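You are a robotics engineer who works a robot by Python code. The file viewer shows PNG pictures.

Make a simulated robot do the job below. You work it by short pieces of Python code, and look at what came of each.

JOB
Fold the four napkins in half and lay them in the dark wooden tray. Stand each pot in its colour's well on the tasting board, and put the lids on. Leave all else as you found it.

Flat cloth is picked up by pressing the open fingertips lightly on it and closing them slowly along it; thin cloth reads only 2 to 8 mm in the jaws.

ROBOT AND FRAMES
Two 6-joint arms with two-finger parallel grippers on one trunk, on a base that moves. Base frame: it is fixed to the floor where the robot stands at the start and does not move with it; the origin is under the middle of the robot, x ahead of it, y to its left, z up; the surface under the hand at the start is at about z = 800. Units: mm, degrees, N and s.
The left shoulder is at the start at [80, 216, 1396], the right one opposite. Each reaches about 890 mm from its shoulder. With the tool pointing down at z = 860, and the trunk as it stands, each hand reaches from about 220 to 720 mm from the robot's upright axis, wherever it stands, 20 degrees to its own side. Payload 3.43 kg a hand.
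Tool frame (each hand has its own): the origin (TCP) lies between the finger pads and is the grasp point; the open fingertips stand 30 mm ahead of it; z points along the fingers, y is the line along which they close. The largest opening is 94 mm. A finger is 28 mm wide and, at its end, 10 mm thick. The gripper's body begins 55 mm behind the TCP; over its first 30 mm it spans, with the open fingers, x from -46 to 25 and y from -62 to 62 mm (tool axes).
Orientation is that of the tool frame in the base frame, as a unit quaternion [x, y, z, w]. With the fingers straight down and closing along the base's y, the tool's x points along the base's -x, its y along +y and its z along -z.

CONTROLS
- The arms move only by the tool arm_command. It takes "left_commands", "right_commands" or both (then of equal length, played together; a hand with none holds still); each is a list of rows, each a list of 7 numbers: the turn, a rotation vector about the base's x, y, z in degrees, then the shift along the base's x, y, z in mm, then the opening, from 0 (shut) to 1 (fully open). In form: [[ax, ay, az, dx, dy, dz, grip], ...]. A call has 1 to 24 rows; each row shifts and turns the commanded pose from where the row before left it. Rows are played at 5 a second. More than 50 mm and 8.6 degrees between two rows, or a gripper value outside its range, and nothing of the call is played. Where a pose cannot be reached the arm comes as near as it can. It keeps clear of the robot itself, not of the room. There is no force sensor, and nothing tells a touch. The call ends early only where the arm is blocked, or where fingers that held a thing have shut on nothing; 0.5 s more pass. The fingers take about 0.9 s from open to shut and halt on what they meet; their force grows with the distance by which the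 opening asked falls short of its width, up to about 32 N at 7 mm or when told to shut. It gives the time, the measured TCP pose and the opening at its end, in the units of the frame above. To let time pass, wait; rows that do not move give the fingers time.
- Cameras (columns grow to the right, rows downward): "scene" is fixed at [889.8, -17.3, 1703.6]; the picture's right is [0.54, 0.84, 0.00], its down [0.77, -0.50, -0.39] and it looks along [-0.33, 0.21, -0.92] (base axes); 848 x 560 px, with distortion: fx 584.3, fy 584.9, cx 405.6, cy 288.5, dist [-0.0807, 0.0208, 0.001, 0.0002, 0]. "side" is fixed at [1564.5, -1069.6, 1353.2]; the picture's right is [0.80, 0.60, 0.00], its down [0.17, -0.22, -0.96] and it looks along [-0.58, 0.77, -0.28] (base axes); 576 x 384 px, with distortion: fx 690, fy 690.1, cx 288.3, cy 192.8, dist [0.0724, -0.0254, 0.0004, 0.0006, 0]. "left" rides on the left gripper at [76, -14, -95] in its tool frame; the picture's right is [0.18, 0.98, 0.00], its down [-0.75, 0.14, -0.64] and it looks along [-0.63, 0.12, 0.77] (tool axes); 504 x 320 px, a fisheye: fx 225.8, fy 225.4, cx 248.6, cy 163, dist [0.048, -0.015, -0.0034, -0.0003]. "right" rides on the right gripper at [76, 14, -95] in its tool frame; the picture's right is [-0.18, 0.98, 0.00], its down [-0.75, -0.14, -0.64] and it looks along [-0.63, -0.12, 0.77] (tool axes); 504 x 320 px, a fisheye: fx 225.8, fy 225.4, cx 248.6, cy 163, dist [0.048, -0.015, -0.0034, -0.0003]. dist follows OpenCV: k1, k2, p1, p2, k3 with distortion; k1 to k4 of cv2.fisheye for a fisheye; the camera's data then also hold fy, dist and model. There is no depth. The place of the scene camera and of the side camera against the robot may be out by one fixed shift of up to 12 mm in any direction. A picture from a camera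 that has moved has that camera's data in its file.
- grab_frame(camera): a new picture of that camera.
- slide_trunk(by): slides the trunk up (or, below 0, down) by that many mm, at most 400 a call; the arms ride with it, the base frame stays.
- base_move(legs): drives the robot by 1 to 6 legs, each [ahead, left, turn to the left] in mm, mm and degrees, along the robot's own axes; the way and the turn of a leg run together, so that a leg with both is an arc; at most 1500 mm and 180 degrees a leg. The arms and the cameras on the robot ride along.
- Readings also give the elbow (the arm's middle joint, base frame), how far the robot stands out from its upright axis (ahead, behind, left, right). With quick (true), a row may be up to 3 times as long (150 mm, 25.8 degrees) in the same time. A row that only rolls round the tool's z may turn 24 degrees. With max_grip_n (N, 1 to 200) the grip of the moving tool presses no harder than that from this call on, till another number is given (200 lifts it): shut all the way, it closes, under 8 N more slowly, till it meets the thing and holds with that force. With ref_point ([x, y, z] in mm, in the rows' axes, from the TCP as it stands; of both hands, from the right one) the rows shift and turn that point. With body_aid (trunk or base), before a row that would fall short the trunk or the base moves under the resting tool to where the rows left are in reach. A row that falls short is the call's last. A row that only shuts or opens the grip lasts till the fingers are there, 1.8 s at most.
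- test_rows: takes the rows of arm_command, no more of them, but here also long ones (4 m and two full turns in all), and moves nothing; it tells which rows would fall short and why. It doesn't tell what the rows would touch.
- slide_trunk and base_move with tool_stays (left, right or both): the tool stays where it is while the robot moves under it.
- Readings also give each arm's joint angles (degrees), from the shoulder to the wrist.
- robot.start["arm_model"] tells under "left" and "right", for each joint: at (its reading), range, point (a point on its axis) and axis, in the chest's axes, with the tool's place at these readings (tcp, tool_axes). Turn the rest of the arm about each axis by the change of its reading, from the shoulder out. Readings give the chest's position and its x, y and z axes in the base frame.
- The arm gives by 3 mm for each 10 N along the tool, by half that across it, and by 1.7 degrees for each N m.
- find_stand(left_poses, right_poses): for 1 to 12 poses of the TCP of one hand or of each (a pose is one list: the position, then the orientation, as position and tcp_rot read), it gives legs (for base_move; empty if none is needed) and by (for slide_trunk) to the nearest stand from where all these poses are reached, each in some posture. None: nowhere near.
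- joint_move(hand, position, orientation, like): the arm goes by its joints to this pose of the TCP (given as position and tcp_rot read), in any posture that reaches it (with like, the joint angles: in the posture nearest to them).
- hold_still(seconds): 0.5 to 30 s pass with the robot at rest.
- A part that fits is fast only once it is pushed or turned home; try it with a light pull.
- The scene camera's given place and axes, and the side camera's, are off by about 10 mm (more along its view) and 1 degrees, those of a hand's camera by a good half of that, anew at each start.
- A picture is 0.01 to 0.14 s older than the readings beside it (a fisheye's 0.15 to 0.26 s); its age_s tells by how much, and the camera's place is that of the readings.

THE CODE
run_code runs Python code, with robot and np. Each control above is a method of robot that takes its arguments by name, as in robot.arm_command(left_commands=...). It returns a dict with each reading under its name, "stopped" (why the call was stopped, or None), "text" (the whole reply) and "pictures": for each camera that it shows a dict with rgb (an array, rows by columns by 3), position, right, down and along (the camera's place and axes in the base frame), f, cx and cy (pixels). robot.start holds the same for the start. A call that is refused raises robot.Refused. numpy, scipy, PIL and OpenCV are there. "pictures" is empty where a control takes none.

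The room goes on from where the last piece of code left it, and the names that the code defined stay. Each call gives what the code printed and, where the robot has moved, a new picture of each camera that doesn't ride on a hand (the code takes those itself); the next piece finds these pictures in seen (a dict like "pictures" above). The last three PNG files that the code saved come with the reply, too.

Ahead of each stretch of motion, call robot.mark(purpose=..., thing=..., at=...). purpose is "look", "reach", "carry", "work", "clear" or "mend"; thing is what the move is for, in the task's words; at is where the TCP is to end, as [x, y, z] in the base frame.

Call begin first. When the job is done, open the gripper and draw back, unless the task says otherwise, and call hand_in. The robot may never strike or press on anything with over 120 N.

Request:
begin()

```text
The code runs in /workdir/runs/start0.
clock: 0.0
left_position: [366.3, 326.6, 925.3]
left_tcp_rot: [0.0, 1.0, 0.0, 0.0]
left_width: 94.1
left_joint angles: [21.2, -5.4, 0.0, 120.1, 0.0, -114.7, -21.2]
left_elbow: [83.0, 217.0, 1032.0]
right_position: [455.6, -68.4, 925.5]
right_tcp_rot: [0.0, 1.0, 0.0, 0.0]
right_width: 94.1
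right_joint angles: [-21.4, 9.4, 0.0, 103.0, 0.0, -112.3, 21.4]
right_elbow: [168.9, -181.0, 1044.0]
trunk travel left (down, up): [-727.0, 113.0]
robot x, y, heading: [-2.0, 4.2, -0.1]
stands out: [500.0, 330.0, 390.0, 310.0]
chest position: [0.2, 0.1, 1395.7]
chest axes: [[1.0, 0.0, -0.0002], [0.0, 1.0, 0.0], [0.0002, 0.0, 1.0]]
at 0 s; pictures: scene, side
```

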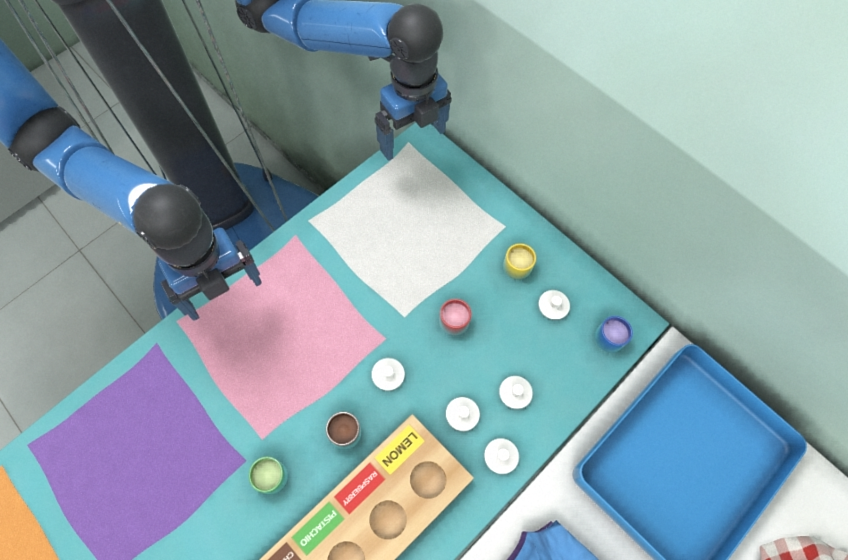

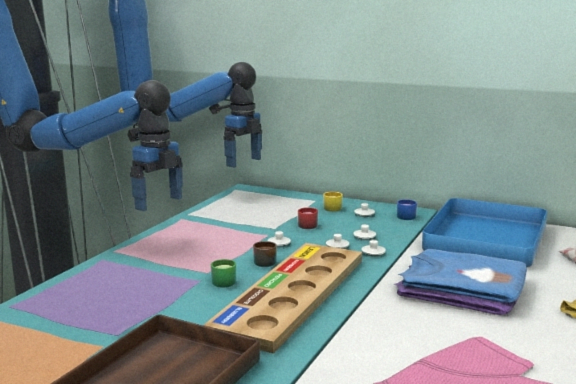

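```python
import cv2, json
from PIL import Image
print(robot.start.keys())
for k,v in robot.start.items():
    if k not in ('pictures','text'): print(k, v)
for c,p in robot.start['pictures'].items():
    print(c,{k:(v if k!='rgb' else v.shape) for k,v in p.items()})
def save(p,name,scale=2,crop=None):
    im=p['rgb'] if isinstance(p,dict) else p
    if crop: im=im[crop[1]:crop[3],crop[0]:crop[2]]
    im=cv2.resize(im,None,fx=scale,fy=scale,interpolation=cv2.INTER_CUBIC)
    Image.fromarray(im).save(name)
save(robot.start['pictures']['scene'],'scene0.png',2)
save(robot.start['pictures']['side'],'side0.png',3)
```

```text
dict_keys(['stopped', 'text', 'clock', 'left_position', 'left_tcp_rot', 'left_width', 'left_joint angles', 'left_elbow', 'right_position', 'right_tcp_rot', 'right_width', 'right_joint angles', 'right_elbow', 'trunk travel left (down, up)', 'robot x, y, heading', 'stands out', 'chest position', 'chest axes', 'pictures', 'arm_model'])
stopped None
clock 0.0
left_position [366.3, 326.6, 925.3]
left_tcp_rot [0.0, 1.0, 0.0, 0.0]
left_width 94.1
left_joint angles [21.2, -5.4, 0.0, 120.1, 0.0, -114.7, -21.2]
left_elbow [83.0, 217.0, 1032.0]
right_position [455.6, -68.4, 925.5]
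right_tcp_rot [0.0, 1.0, 0.0, 0.0]
right_width 94.1
right_joint angles [-21.4, 9.4, 0.0, 103.0, 0.0, -112.3, 21.4]
right_elbow [168.9, -181.0, 1044.0]
trunk travel left (down, up) [-727.0, 113.0]
robot x, y, heading [-2.0, 4.2, -0.1]
stands out [500.0, 330.0, 390.0, 310.0]
chest position [0.2, 0.1, 1395.7]
chest axes [[1.0, 0.0, -0.0002], [0.0, 1.0, 0.0], [0.0002, 0.0, 1.0]]
arm_model {'left': {'at': [21.2, -5.38, 0.0, 120.08, 0.04, -114.68, -21.16], 'range': [[-107.0, 107.0], [-66.0, 124.0], [0.0, 0.0], [2.0, 147.0], [-164.0, 164.0], [-115.0, 115.0], [-172.0, 172.0]], 'point': [[79.7, 215.6, 102.1], [79.8, 215.6, 0.2], [70.3, 211.9, -108.0], [82.5, 216.6, -364.1], [183.0, 255.6, -355.2], [365.9, 326.6, -265.0], [365.9, 326.5, -335.0]], 'axis': [[-0.0002, 0.0, 1.0], [0.3617, -0.9323, 0.0], [0.0, 0.0, 0.0], [0.3617, -0.9323, 0.0], [-0.8469, -0.3286, -0.418], [0.3614, -0.9324, 0.0007], [-0.0007, 0.0005, 1.0]], 'slides': [False, False, False, False, False, False, False], 'tcp': [366.0, 326.5, -470.0], 'tool_axes': [[-1.0, -0.0005, -0.0007], [-0.0005, 1.0, -0.0005], [0.0007, -0.0005, -1.0]]}, 'right': {'at': [-21.41, 9.35, 0.0, 103.0, -0.01, -112.34, 21.41], 'range': [[-107.0, 107.0], [-66.0, 124.0], [0.0, 0.0], [2.0, 147.0], [-164.0, 164.0], [-115.0, 115.0], [-172.0, 172.0]], 'point': [[79.7, -215.7, 102.1], [79.8, -215.7, 0.2], [96.2, -209.2, -107.1], [168.6, -180.9, -351.4], [269.2, -141.4, -346.9], [455.2, -68.5, -264.8], [455.2, -68.5, -334.8]], 'axis': [[0.0002, 0.0, -1.0], [0.365, -0.931, 0.0], [0.0, 0.0, 0.0], [0.365, -0.931, 0.0], [0.861, 0.3376, 0.3805], [0.365, -0.931, 0.0001], [0.0005, 0.0001, -1.0]], 'slides': [False, False, False, False, False, False, False], 'tcp': [455.3, -68.5, -469.8], 'tool_axes': [[-1.0, 0.0, -0.0005], [0.0, 1.0, 0.0001], [0.0005, 0.0001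, -1.0]]}}
scene {'position': array([ 889.8,  -17.3, 1703.6]), 'right': array([0.5408, 0.8412, 0.    ]), 'down': array([ 0.7732, -0.4971, -0.3937]), 'along': array([-0.3312,  0.2129, -0.9192]), 'f': 584.3, 'cx': 405.6, 'cy': 288.5, 'fy': 584.9, 'dist': array([-0.0807,  0.0208,  0.001 ,  0.0002,  0.    ]), 'model': 'radial', 'age_s': 0.094, 'rgb': (560, 848, 3)}
right {'position': array([ 379.8,  -53.7, 1020. ]), 'right': array([1.842e-01, 9.829e-01, 4.000e-04]), 'down': array([ 0.7533, -0.1414,  0.6423]), 'along': array([ 0.6314, -0.118 , -0.7665]), 'f': 225.8, 'cx': 248.6, 'cy': 163.0, 'fy': 225.4, 'dist': array([ 0.048 , -0.015 , -0.0034, -0.0003]), 'model': 'fisheye', 'age_s': 0.199, 'rgb': (320, 504, 3)}
left {'position': array([ 290.3,  312.1, 1019.8]), 'right': array([-1.844e-01,  9.828e-01, -2.000e-04]), 'down': array([0.7531, 0.1415, 0.6425]), 'along': array([ 0.6316,  0.1184, -0.7662]), 'f': 225.8, 'cx': 248.6, 'cy': 163.0, 'fy': 225.4, 'dist': array([ 0.048 , -0.015 , -0.0034, -0.0003]), 'model': 'fisheye', 'age_s': 0.202, 'rgb': (320, 504, 3)}
side {'position': array([ 1564.5, -1069.6,  1353.2]), 'right': array([0.7981, 0.6025, 0.    ]), 'down': array([ 0.1683, -0.223 , -0.9602]), 'along': array([-0.5785,  0.7663, -0.2794]), 'f': 690.0, 'cx': 288.3, 'cy': 192.8, 'fy': 690.1, 'dist': array([ 0.0724, -0.0254,  0.0004,  0.0006,  0.    ]), 'model': 'radial', 'age_s': 0.106, 'rgb': (384, 576, 3)}
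at 0 s; pictures: scene0.png, side0.png
```

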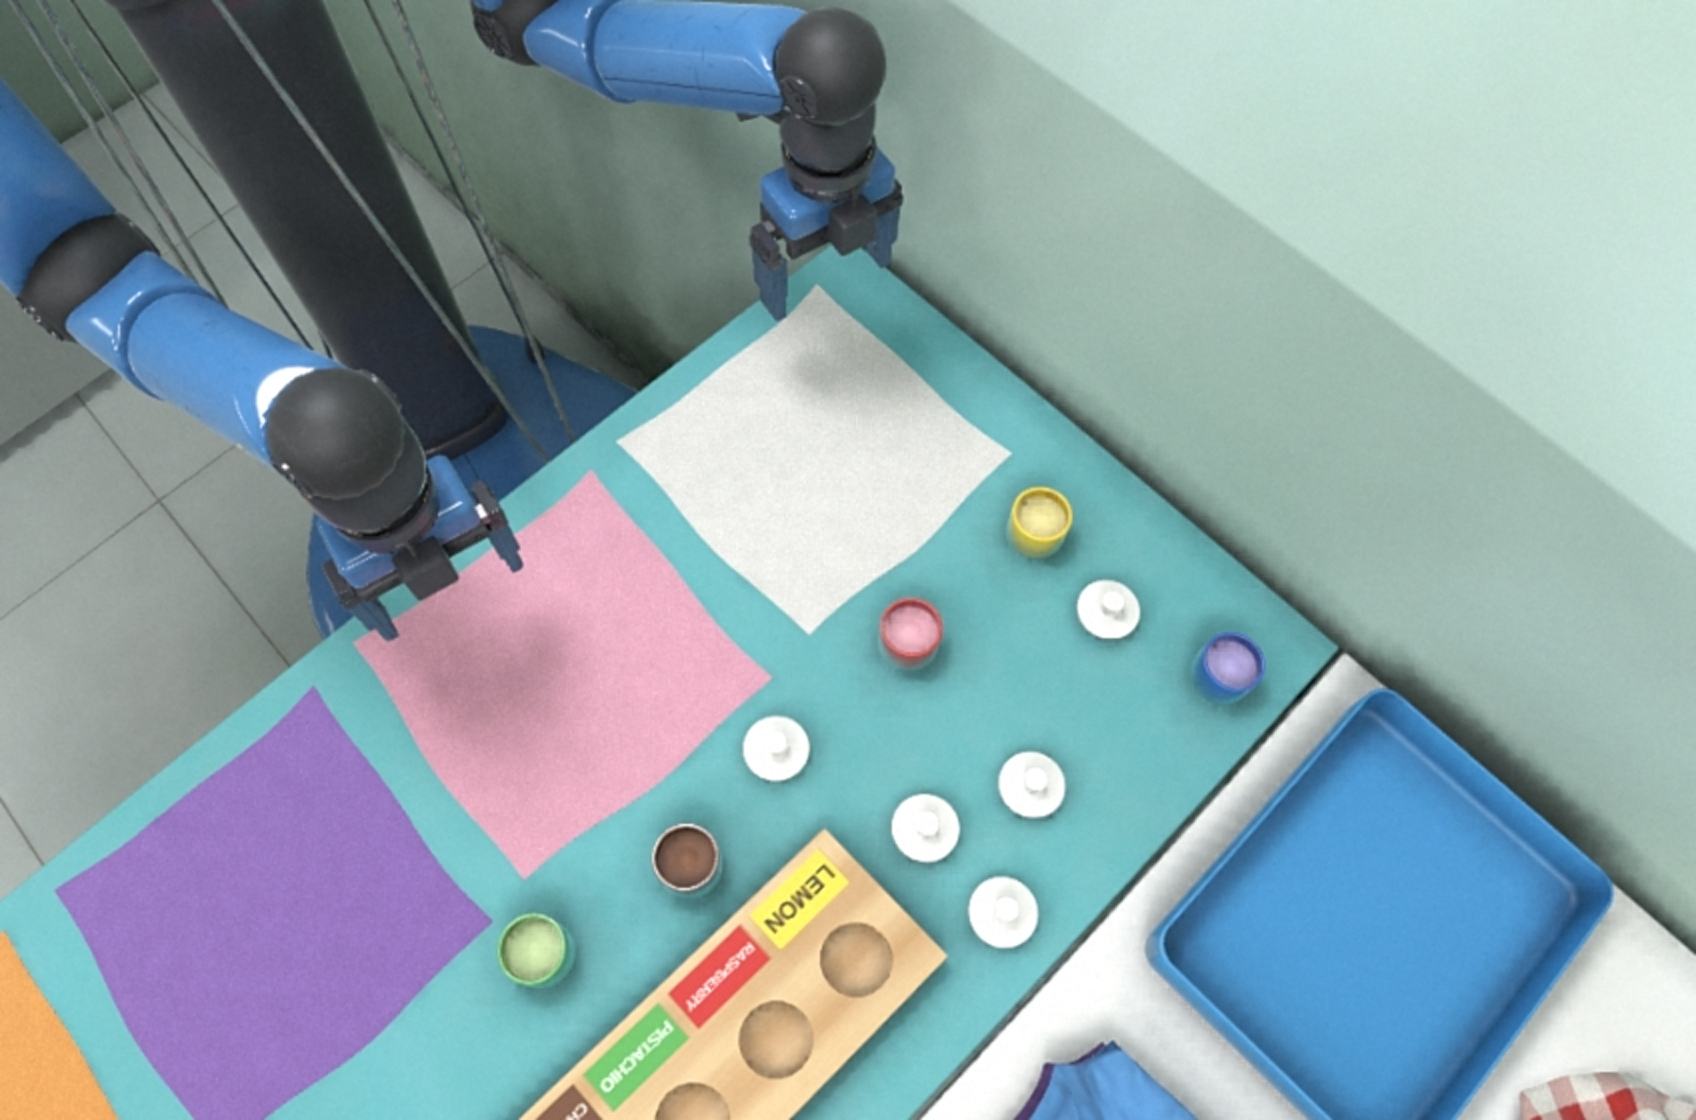

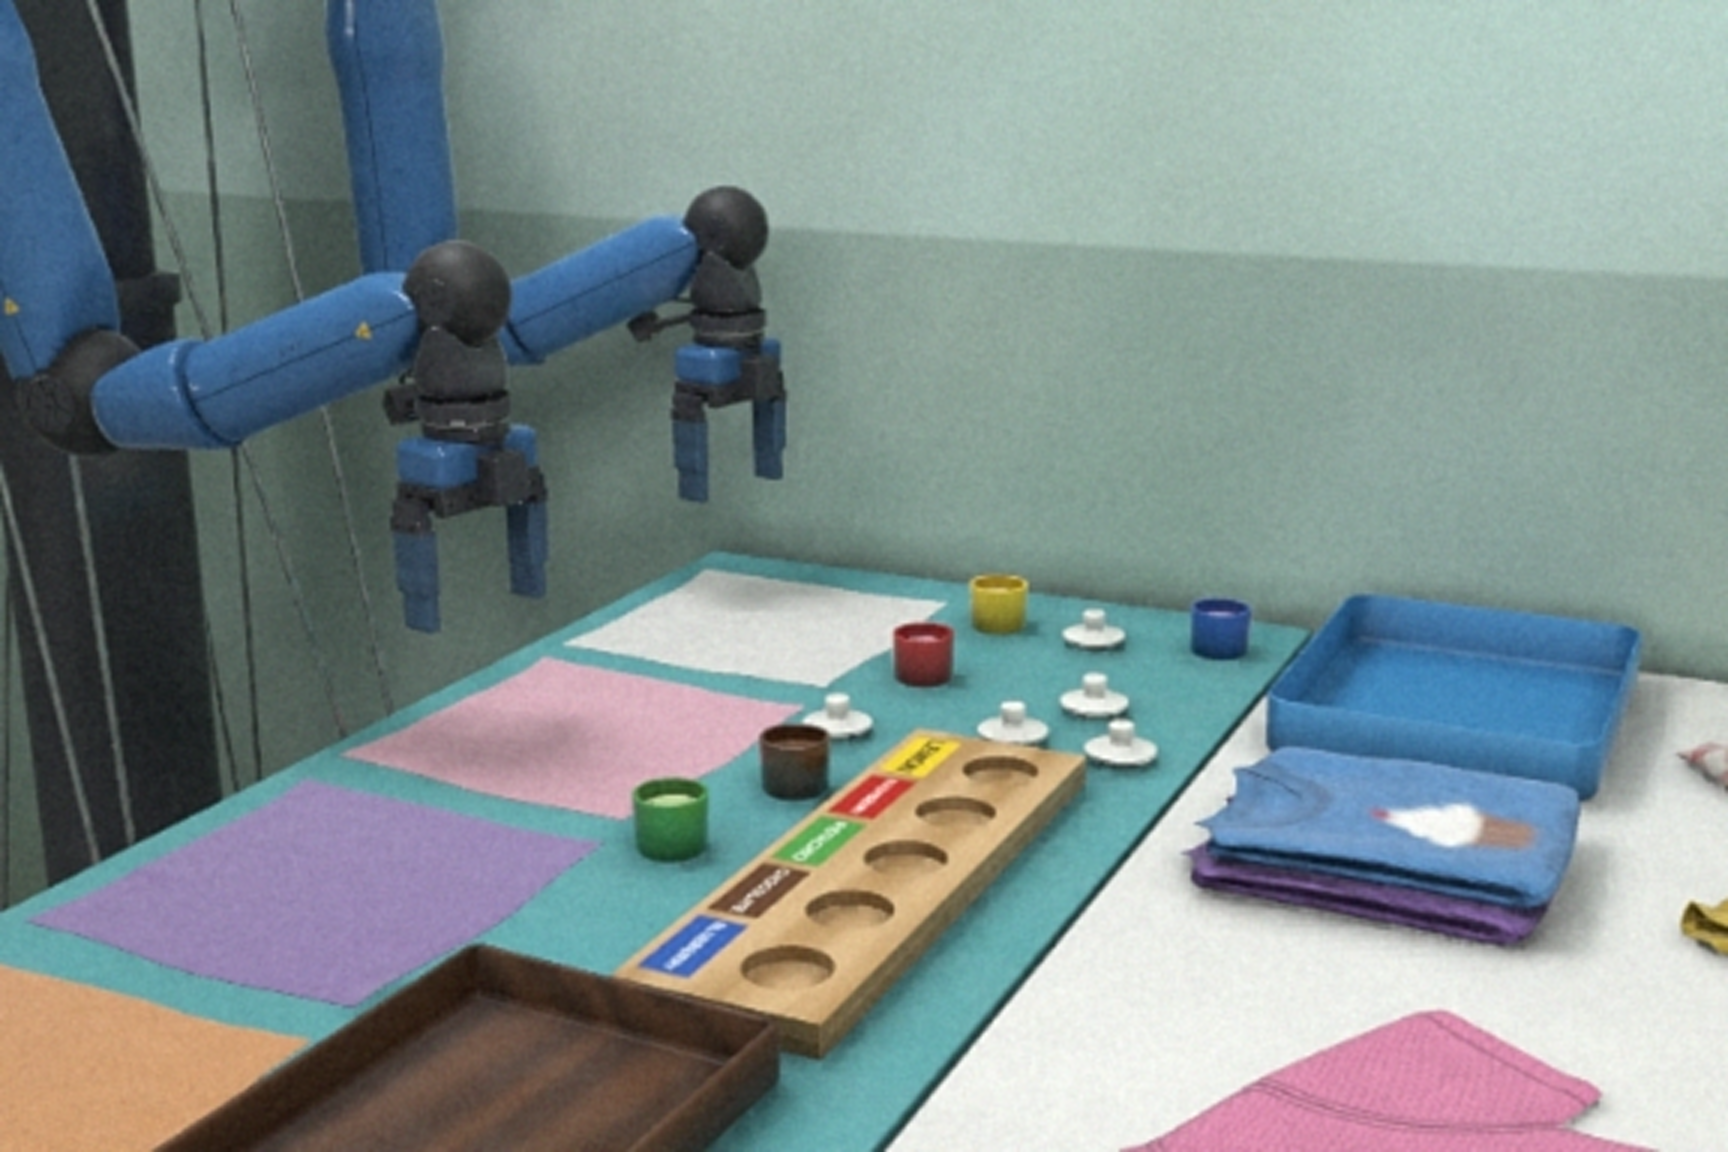

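```python
from scipy.spatial.transform import Rotation as Rot
def camK(p): return np.array([[p['f'],0,p['cx']],[0,p.get('fy',p['f']),p['cy']],[0,0,1.]])
def camR(p):
    M=np.array([p['right'],p['down'],p['along']],float).T
    u,s,vt=np.linalg.svd(M); return u@vt
def ray(p,uv):
    uv=np.array(uv,float).reshape(-1,1,2)
    if p['model']=='fisheye': n=cv2.fisheye.undistortPoints(uv,camK(p),np.array(p['dist'],float))
    else: n=cv2.undistortPointsIter(uv,camK(p),np.array(p['dist'],float),None,None,(cv2.TERM_CRITERIA_COUNT|cv2.TERM_CRITERIA_EPS,50,1e-9))
    n=n.reshape(-1,2); d=np.c_[n,np.ones(len(n))]@camR(p).T
    return d/np.linalg.norm(d,axis=1,keepdims=True)
def onz(p,uv,z):
    d=ray(p,uv); o=np.array(p['position'],float); t=(z-o[2])/d[:,2]
    return o+d*t[:,None]
def proj(p,X):
    X=np.array(X,float).reshape(-1,3); c=(X-np.array(p['position']))@camR(p)
    if p['model']=='fisheye':
        r=np.hypot(c[:,0],c[:,1]); th=np.arctan2(r,c[:,2]); k=p['dist']
        td=th*(1+k[0]*th**2+k[1]*th**4+k[2]*th**6+k[3]*th**8)
        s=td/np.maximum(r,1e-9)
        return np.c_[p['f']*c[:,0]*s+p['cx'],p['fy']*c[:,1]*s+p['cy']]
    uv,_=cv2.projectPoints(c.reshape(-1,1,3),np.zeros(3),np.zeros(3),camK(p),np.array(p['dist'],float))
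    return uv.reshape(-1,2)
def tri(obs):
    A=np.zeros((3,3));b=np.zeros(3)
    for p,uv in obs:
        d=ray(p,uv)[0];M=np.eye(3)-np.outer(d,d);A+=M;b+=M@np.array(p['position'])
    X=np.linalg.solve(A,b)
    return X,[float(np.linalg.norm(np.cross(X-np.array(p['position']),ray(p,uv)[0]))) for p,uv in obs]
def ortho(p,z,xr,yr,res=1.0):
    # picture up=+x, left=+y
    xs=np.arange(xr[1],xr[0],-res); ys=np.arange(yr[1],yr[0],-res)
    Y,X=np.meshgrid(ys,xs)
    P=np.c_[X.ravel(),Y.ravel(),np.full(X.size,z)]
    uv=proj(p,P).astype(np.float32)
    c=(P-np.array(p['position']))@camR(p)
    bad=(c[:,2]<=0) if p['model']=='fisheye' else (c[:,2]<=0)|(np.hypot(c[:,0],c[:,1])>1.1*c[:,2])
    uv[bad]=-10
    return cv2.remap(p['rgb'],uv[:,0].reshape(X.shape),uv[:,1].reshape(X.shape),cv2.INTER_CUBIC)
def grid(im,xr,yr,res,step=100):
    im=im.copy()
    for x in range(int(np.ceil(xr[0]/step))*step,int(xr[1])+1,step):
        r=int(round((xr[1]-x)/res)); cv2.line(im,(0,r),(im.shape[1],r),(255,255,0),1); cv2.putText(im,str(x),(2,r-2),0,0.45,(255,0,0),1)
    for y in range(int(np.ceil(yr[0]/step))*step,int(yr[1])+1,step):
        c=int(round((yr[1]-y)/res)); cv2.line(im,(c,0),(c,im.shape[0]),(255,255,0),1); cv2.putText(im,str(y),(c+2,12),0,0.45,(255,0,0),1)
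    return im
P0=robot.start['pictures']
a=np.vstack([P0['left']['rgb'],P0['right']['rgb']]); save(a,'hands0.png',2)
xr=(200,1100);yr=(-1000,600)
Image.fromarray(grid(ortho(P0['scene'],800,xr,yr),xr,yr,1)).save('o_scene.png')
Image.fromarray(grid(ortho(P0['side'],800,xr,yr),xr,yr,1)).save('o_side.png')
```

```text
at 0 s; pictures: hands0.png, o_scene.png, o_side.png
```

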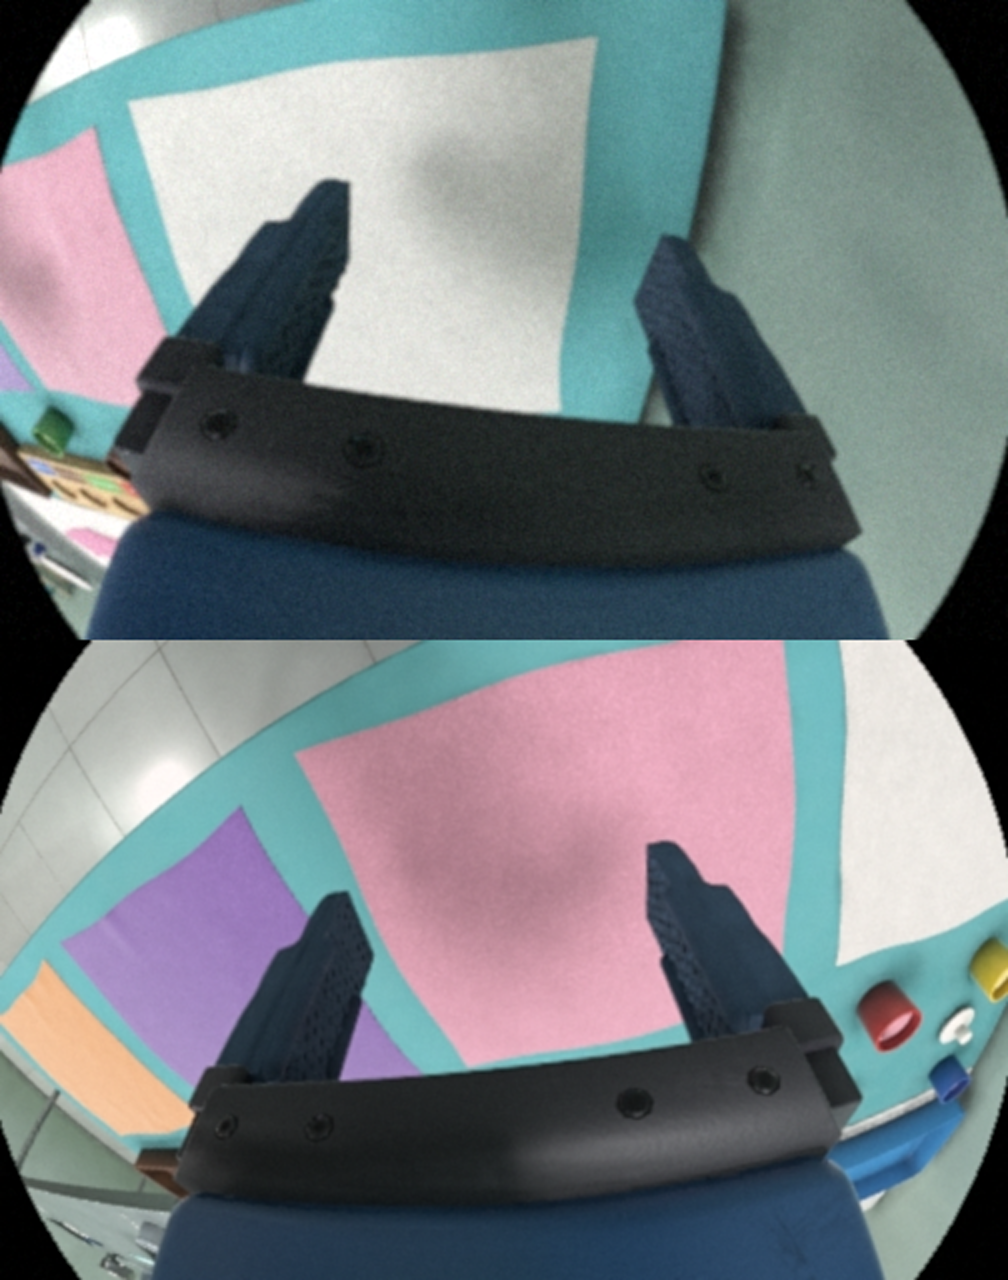

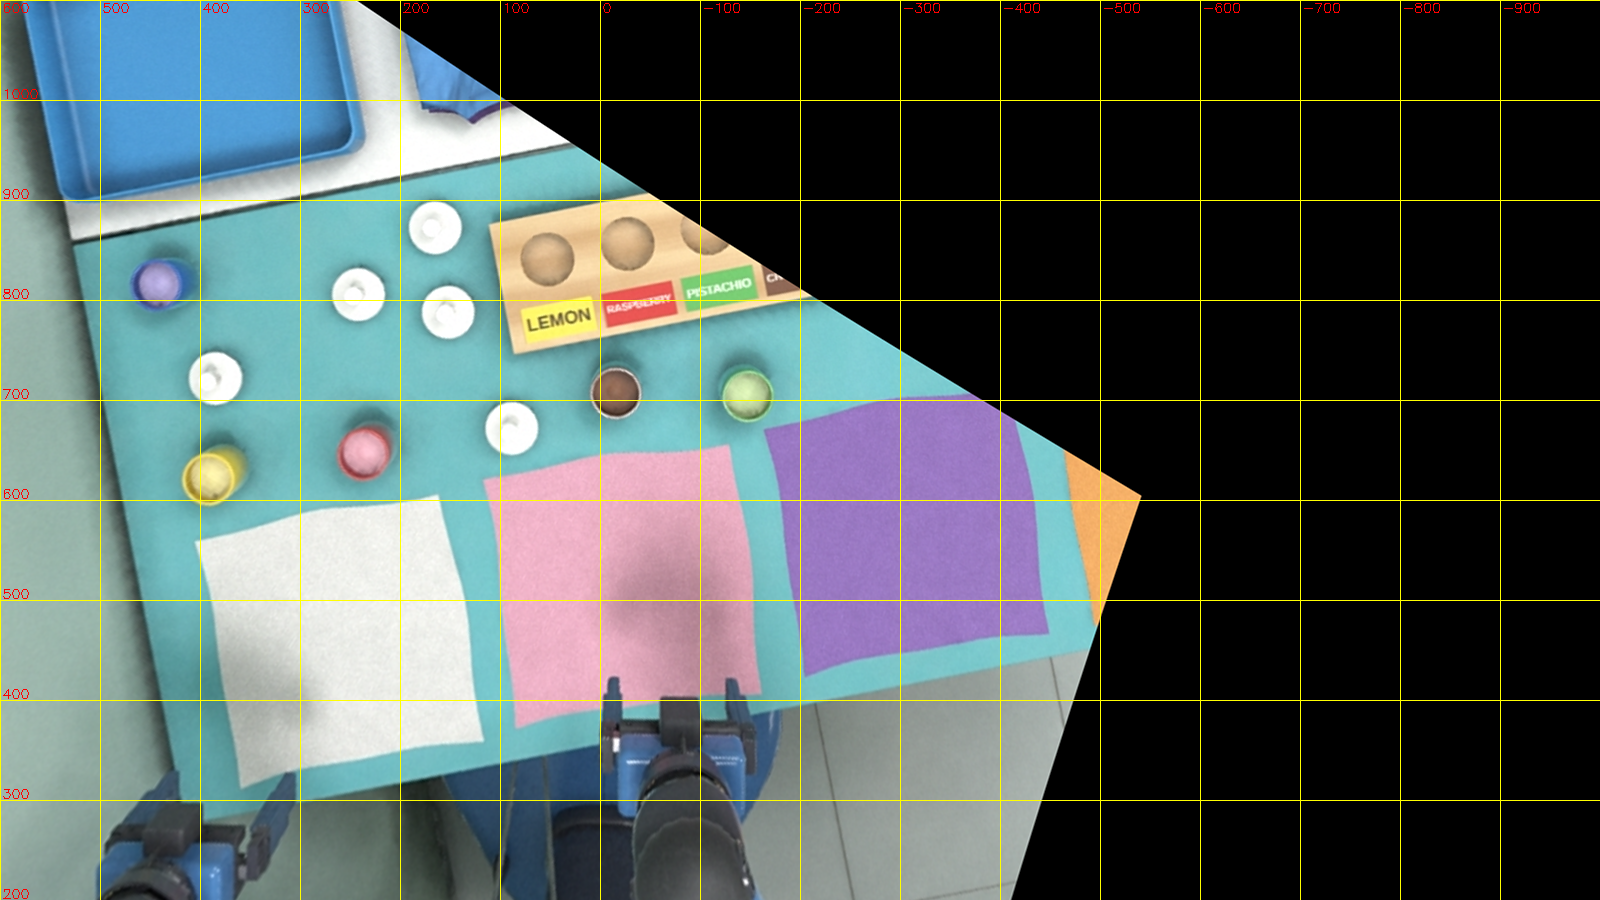

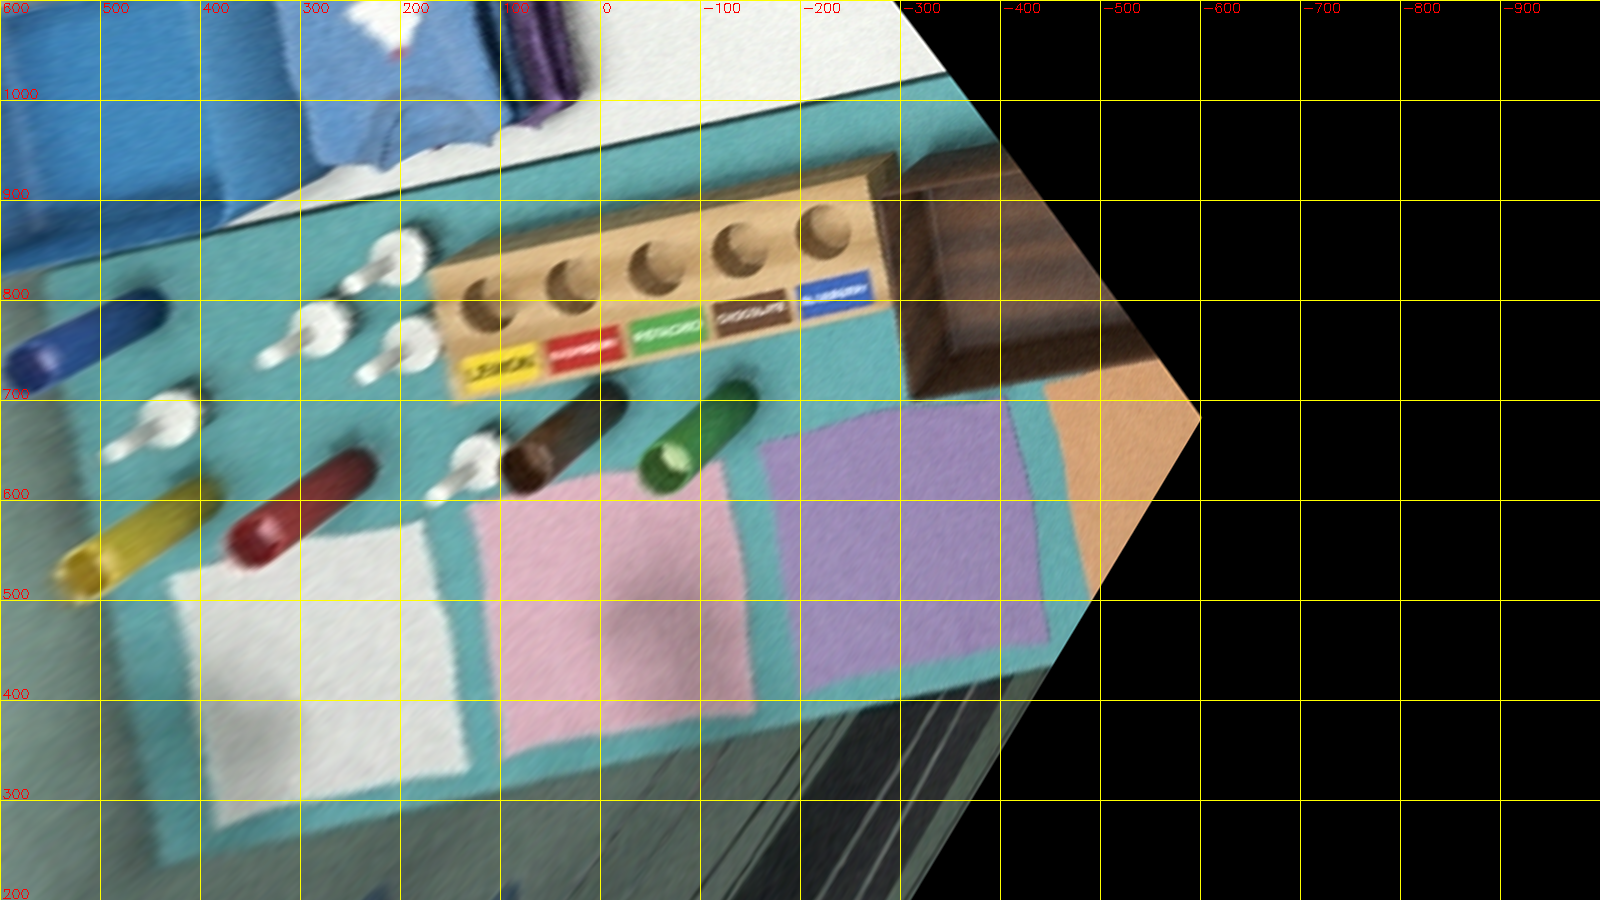

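```python
import time
def grab(c,n=1):
    ims=[];p=None
    for i in range(n):
        r=robot.grab_frame(camera=c); p=dict(r['pictures'][c]); ims.append(p['rgb'].astype(np.float32))
    p['rgb']=np.clip(np.mean(ims,0)+.5,0,255).astype(np.uint8); p['r']={k:v for k,v in r.items() if k not in('pictures',)}
    return p
t=time.time()
S0={c:grab(c,4) for c in ['scene','side','left','right']}
print(time.time()-t, S0['right']['r'])
save(S0['scene'],'a.png',4,(60,0,460,340))
save(S0['left'],'b.png',3)
save(S0['right'],'c.png',3)
```

```text
5.933654308319092 {'stopped': None, 'text': 'taken', 'taken': ''}
at 0 s; pictures: a.png, b.png, c.png
```

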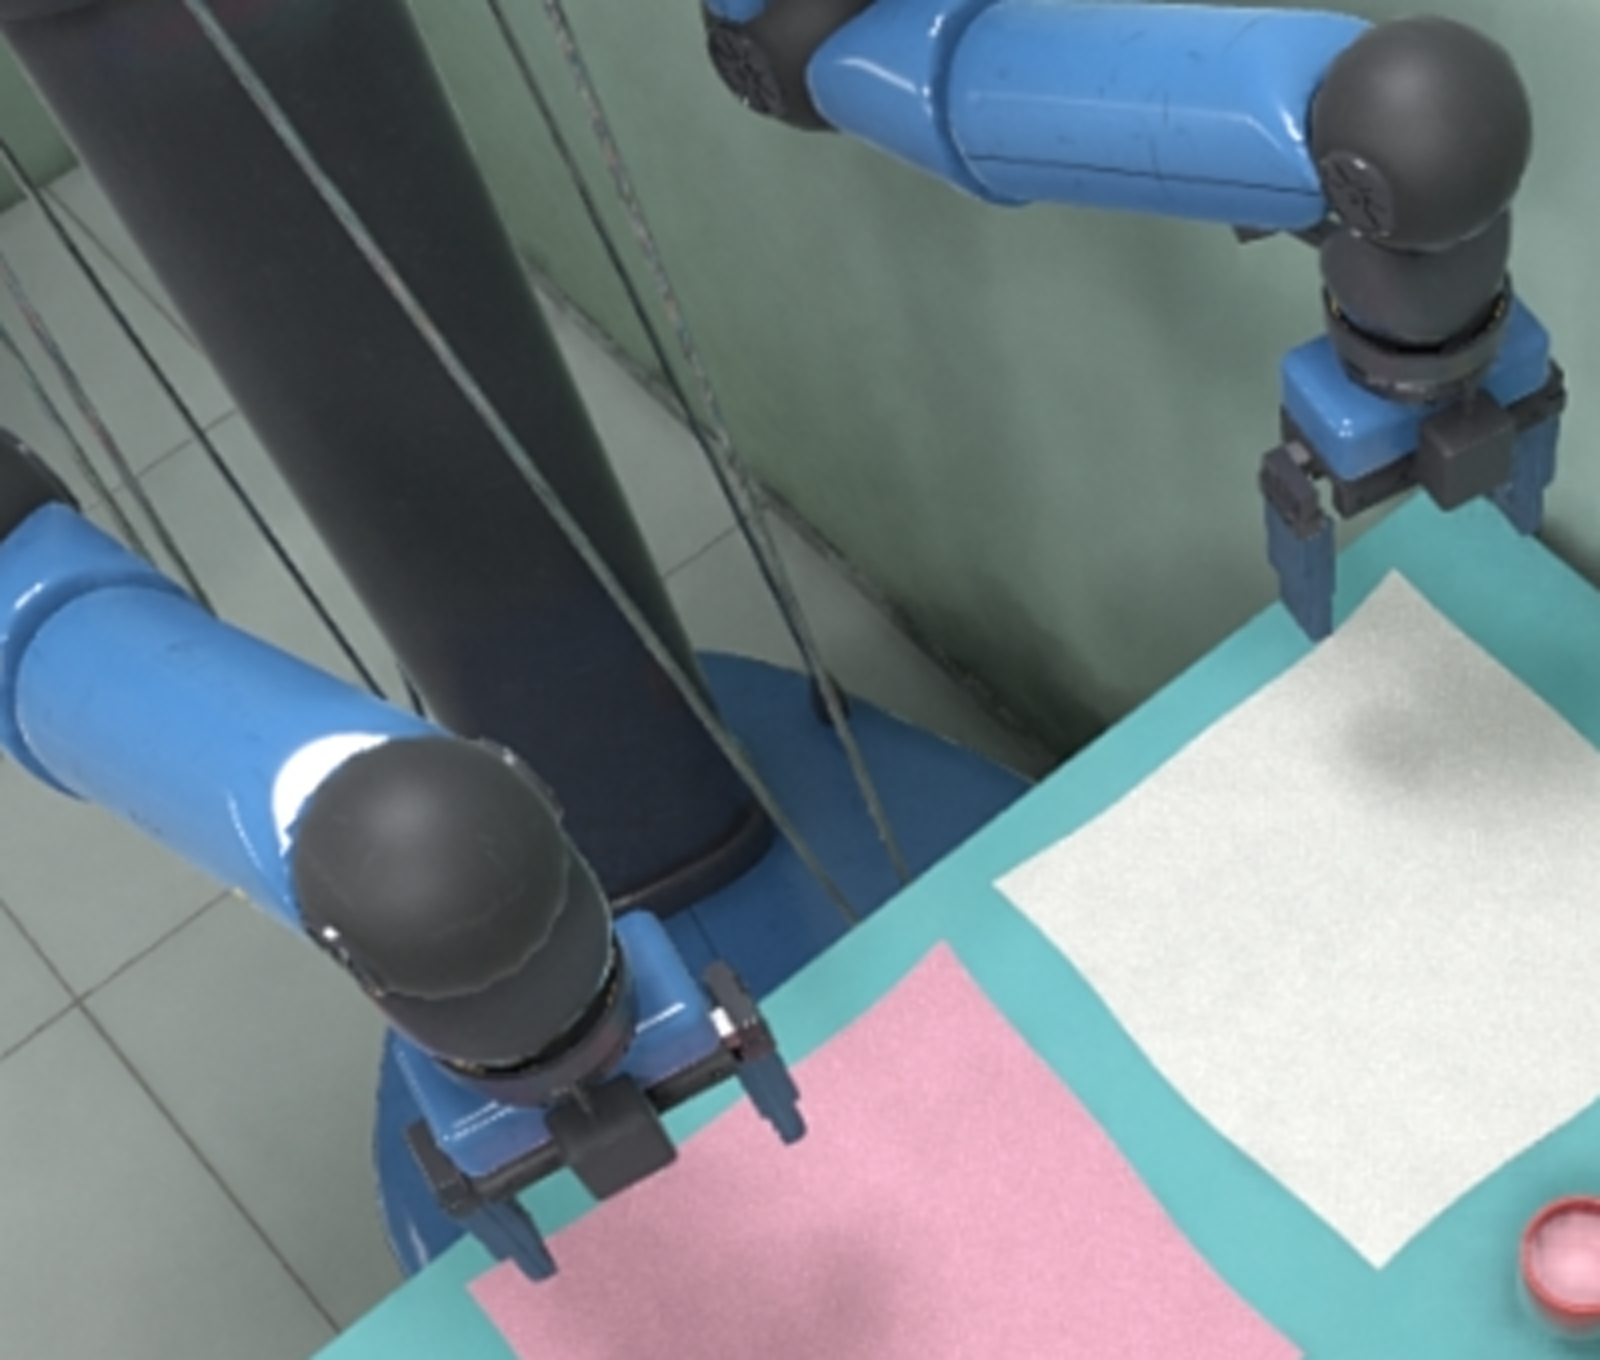

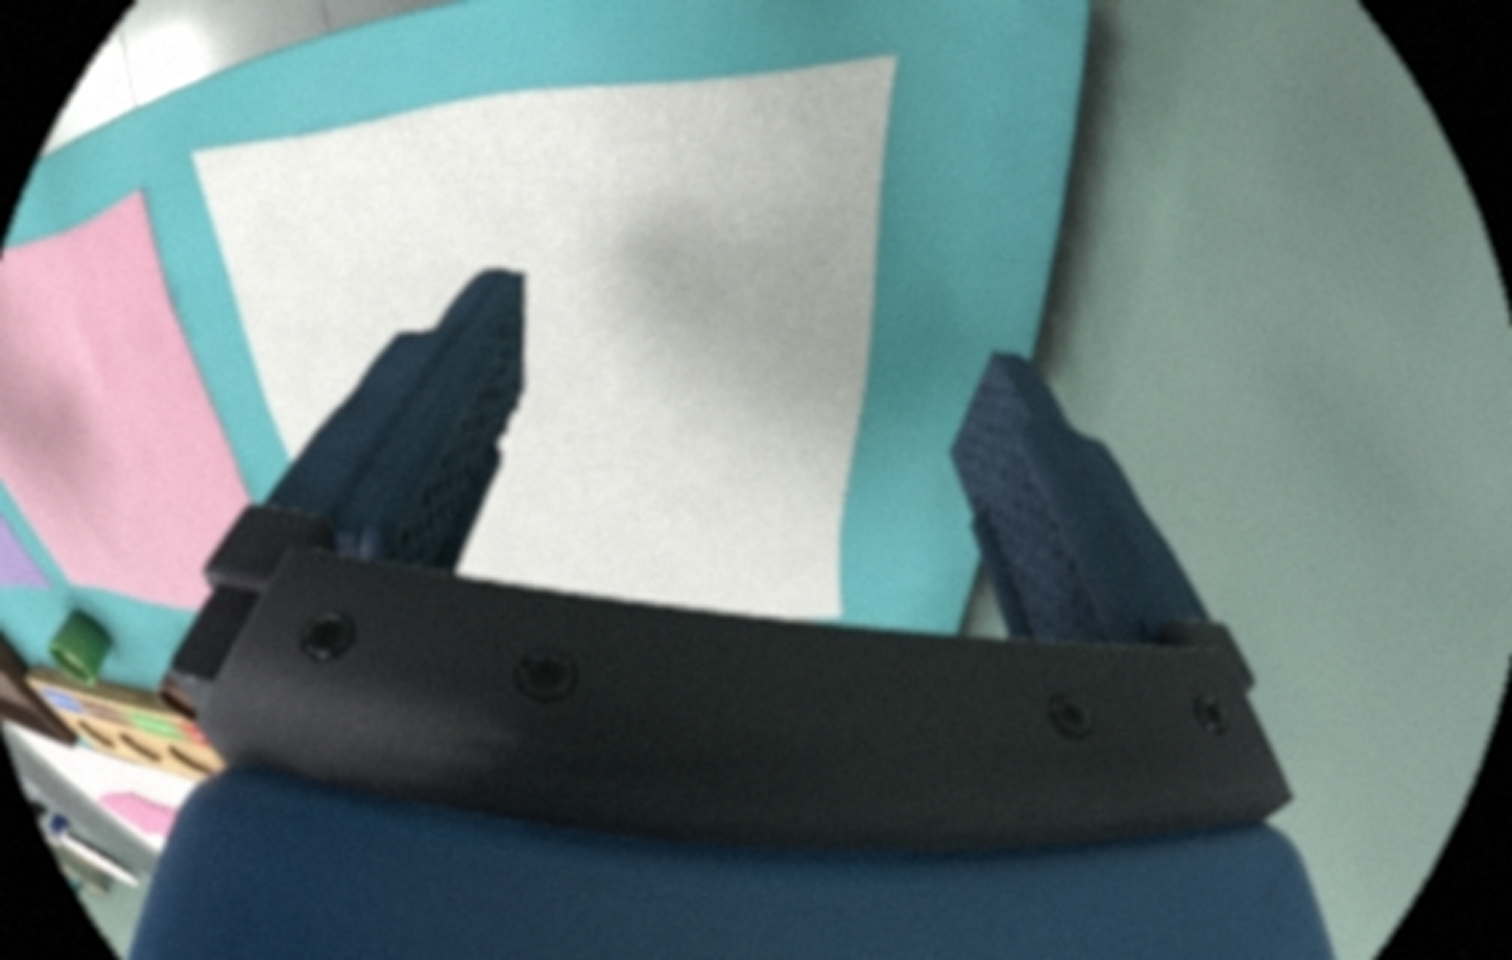

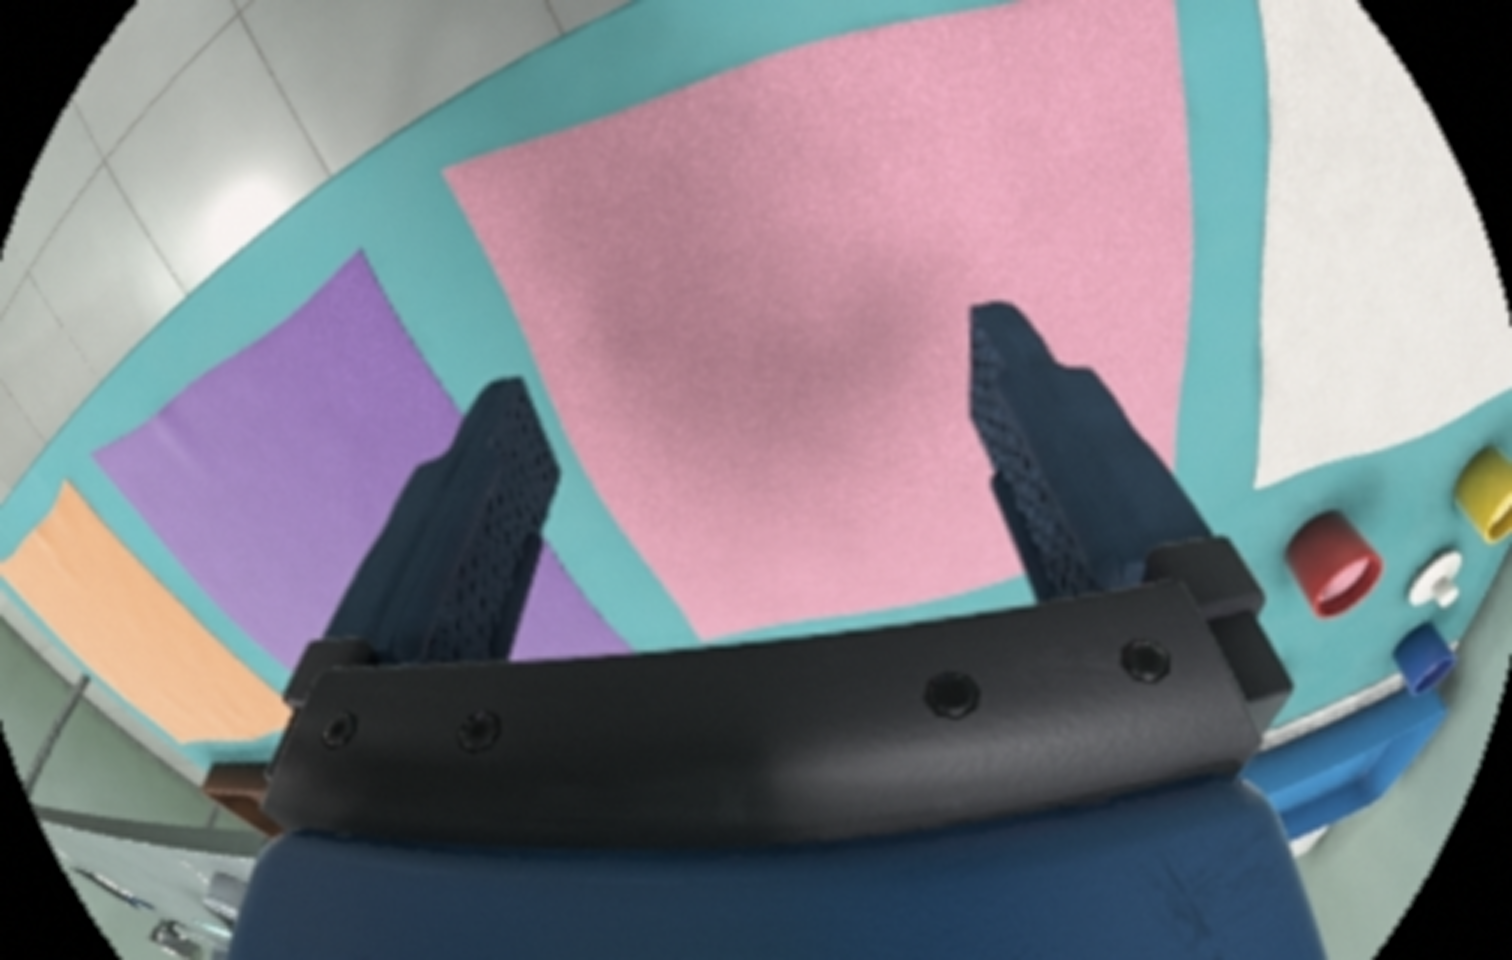

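```python
from scipy.optimize import least_squares
def o(x,y,s,x0=0,y0=0): return np.array([(x+.5)/s-.5+x0,(y+.5)/s-.5+y0])
obs={'scene':{'wNL':o(1394,568,4,60),'wNR':o(993,883,4,60),'wFR':o(1379,1269,4,60),'wFL':o(1011,454,2),
 'pNL':o(943,940,4,60),'pNR':o(466,1286,4,60),'pFR':o(526,879,2),'pFL':o(771,678,2),'uNL':o(315,686,2),'uNR':o(55,890,2),'uFL':o(492,921,2),'oNL':o(5,932,2)},
 'side':{'wNL':o(705,570,3),'wNR':o(565,643,3),'wFR':o(825,686,3),'wFL':o(946,603,3),'pNL':o(543,657,3),'pNR':o(342,755,3),'pFL':o(804,706,3),'uNL':o(305,779,3),'uNR':o(29,920,3),'uFL':o(601,845,3)},
 'left':{'wNL':o(897,54,3),'wNR':o(192,153,3),'pNL':o(142,188,3),'uFL':o(52,586,3)},
 'right':{'pNR':o(443,170,3),'pFR':o(703,641,3),'uNL':o(362,247,3),'uNR':o(92,455,3),'oNL':o(66,479,3),'wFR':o(1254,489,3)}}
for k in obs['scene']:
    print(k,[ (c,onz(S0[c],obs[c][k],800)[0,:2].round(0)) for c in obs if k in obs[c]])
Rd=Rot.from_quat([0,1,0,0]).as_matrix()
for h in ['left','right']:
    T=np.array(robot.start[h+'_position'])
    pts=np.array([[14,-47,30],[-14,-47,30],[14,47,30],[-14,47,30]])@Rd.T+T
    print(h,((proj(S0[h],pts)+.5)*3-.5).round(0))
    print('scene',((proj(S0['scene'],np.vstack([pts,T+[0,0,205]]))-[60,0]+.5)*4-.5).round(0))
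    print('side',((proj(S0['side'],np.vstack([pts,T+[0,0,205]]))+.5)*3-.5).round(0))
save(S0['side'],'a.png',8,(110,50,290,220))
```

```text
wNL [('scene', array([312., 360.])), ('side', array([275., 380.])), ('left', array([294., 359.]))]
wNR [('scene', array([360., 117.])), ('side', array([330., 134.])), ('left', array([347., 111.]))]
wFR [('scene', array([606., 163.])), ('side', array([579., 180.])), ('right', array([608., 166.]))]
wFL [('scene', array([560., 404.])), ('side', array([525., 430.]))]
pNL [('scene', array([373.,  85.])), ('side', array([342.,  96.])), ('left', array([361.,  79.]))]
pNR [('scene', array([ 407., -161.])), ('side', array([ 390., -155.])), ('right', array([ 405., -161.]))]
pFR [('scene', array([ 657., -127.])), ('right', array([ 660., -130.]))]
pFL [('scene', array([621., 116.])), ('side', array([596., 133.]))]
uNL [('scene', array([ 425., -203.])), ('side', array([ 406., -202.])), ('right', array([ 422., -204.]))]
uNR [('scene', array([ 467., -448.])), ('side', array([ 459., -448.])), ('right', array([ 467., -447.]))]
uFL [('scene', array([ 671., -164.])), ('side', array([ 658., -161.])), ('left', array([ 670., -174.]))]
oNL [('scene', array([ 477., -494.])), ('right', array([ 476., -495.]))]
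left [[534. 304.]
 [532. 416.]
 [972. 377.]
 [929. 475.]]
scene [[1287.  577.]
 [1322.  622.]
 [1472.  481.]
 [1508.  525.]
 [1402.  115.]]
side [[694. 507.]
 [718. 512.]
 [761. 487.]
 [784. 491.]
 [735. 240.]]
right [[521. 377.]
 [563. 475.]
 [959. 303.]
 [960. 415.]]
scene [[ 521. 1210.]
 [ 552. 1269.]
 [ 743. 1087.]
 [ 775. 1143.]
 [ 415.  860.]]
side [[424. 631.]
 [450. 638.]
 [519. 601.]
 [545. 608.]
 [468. 302.]]
at 0 s; pictures: a.png
```

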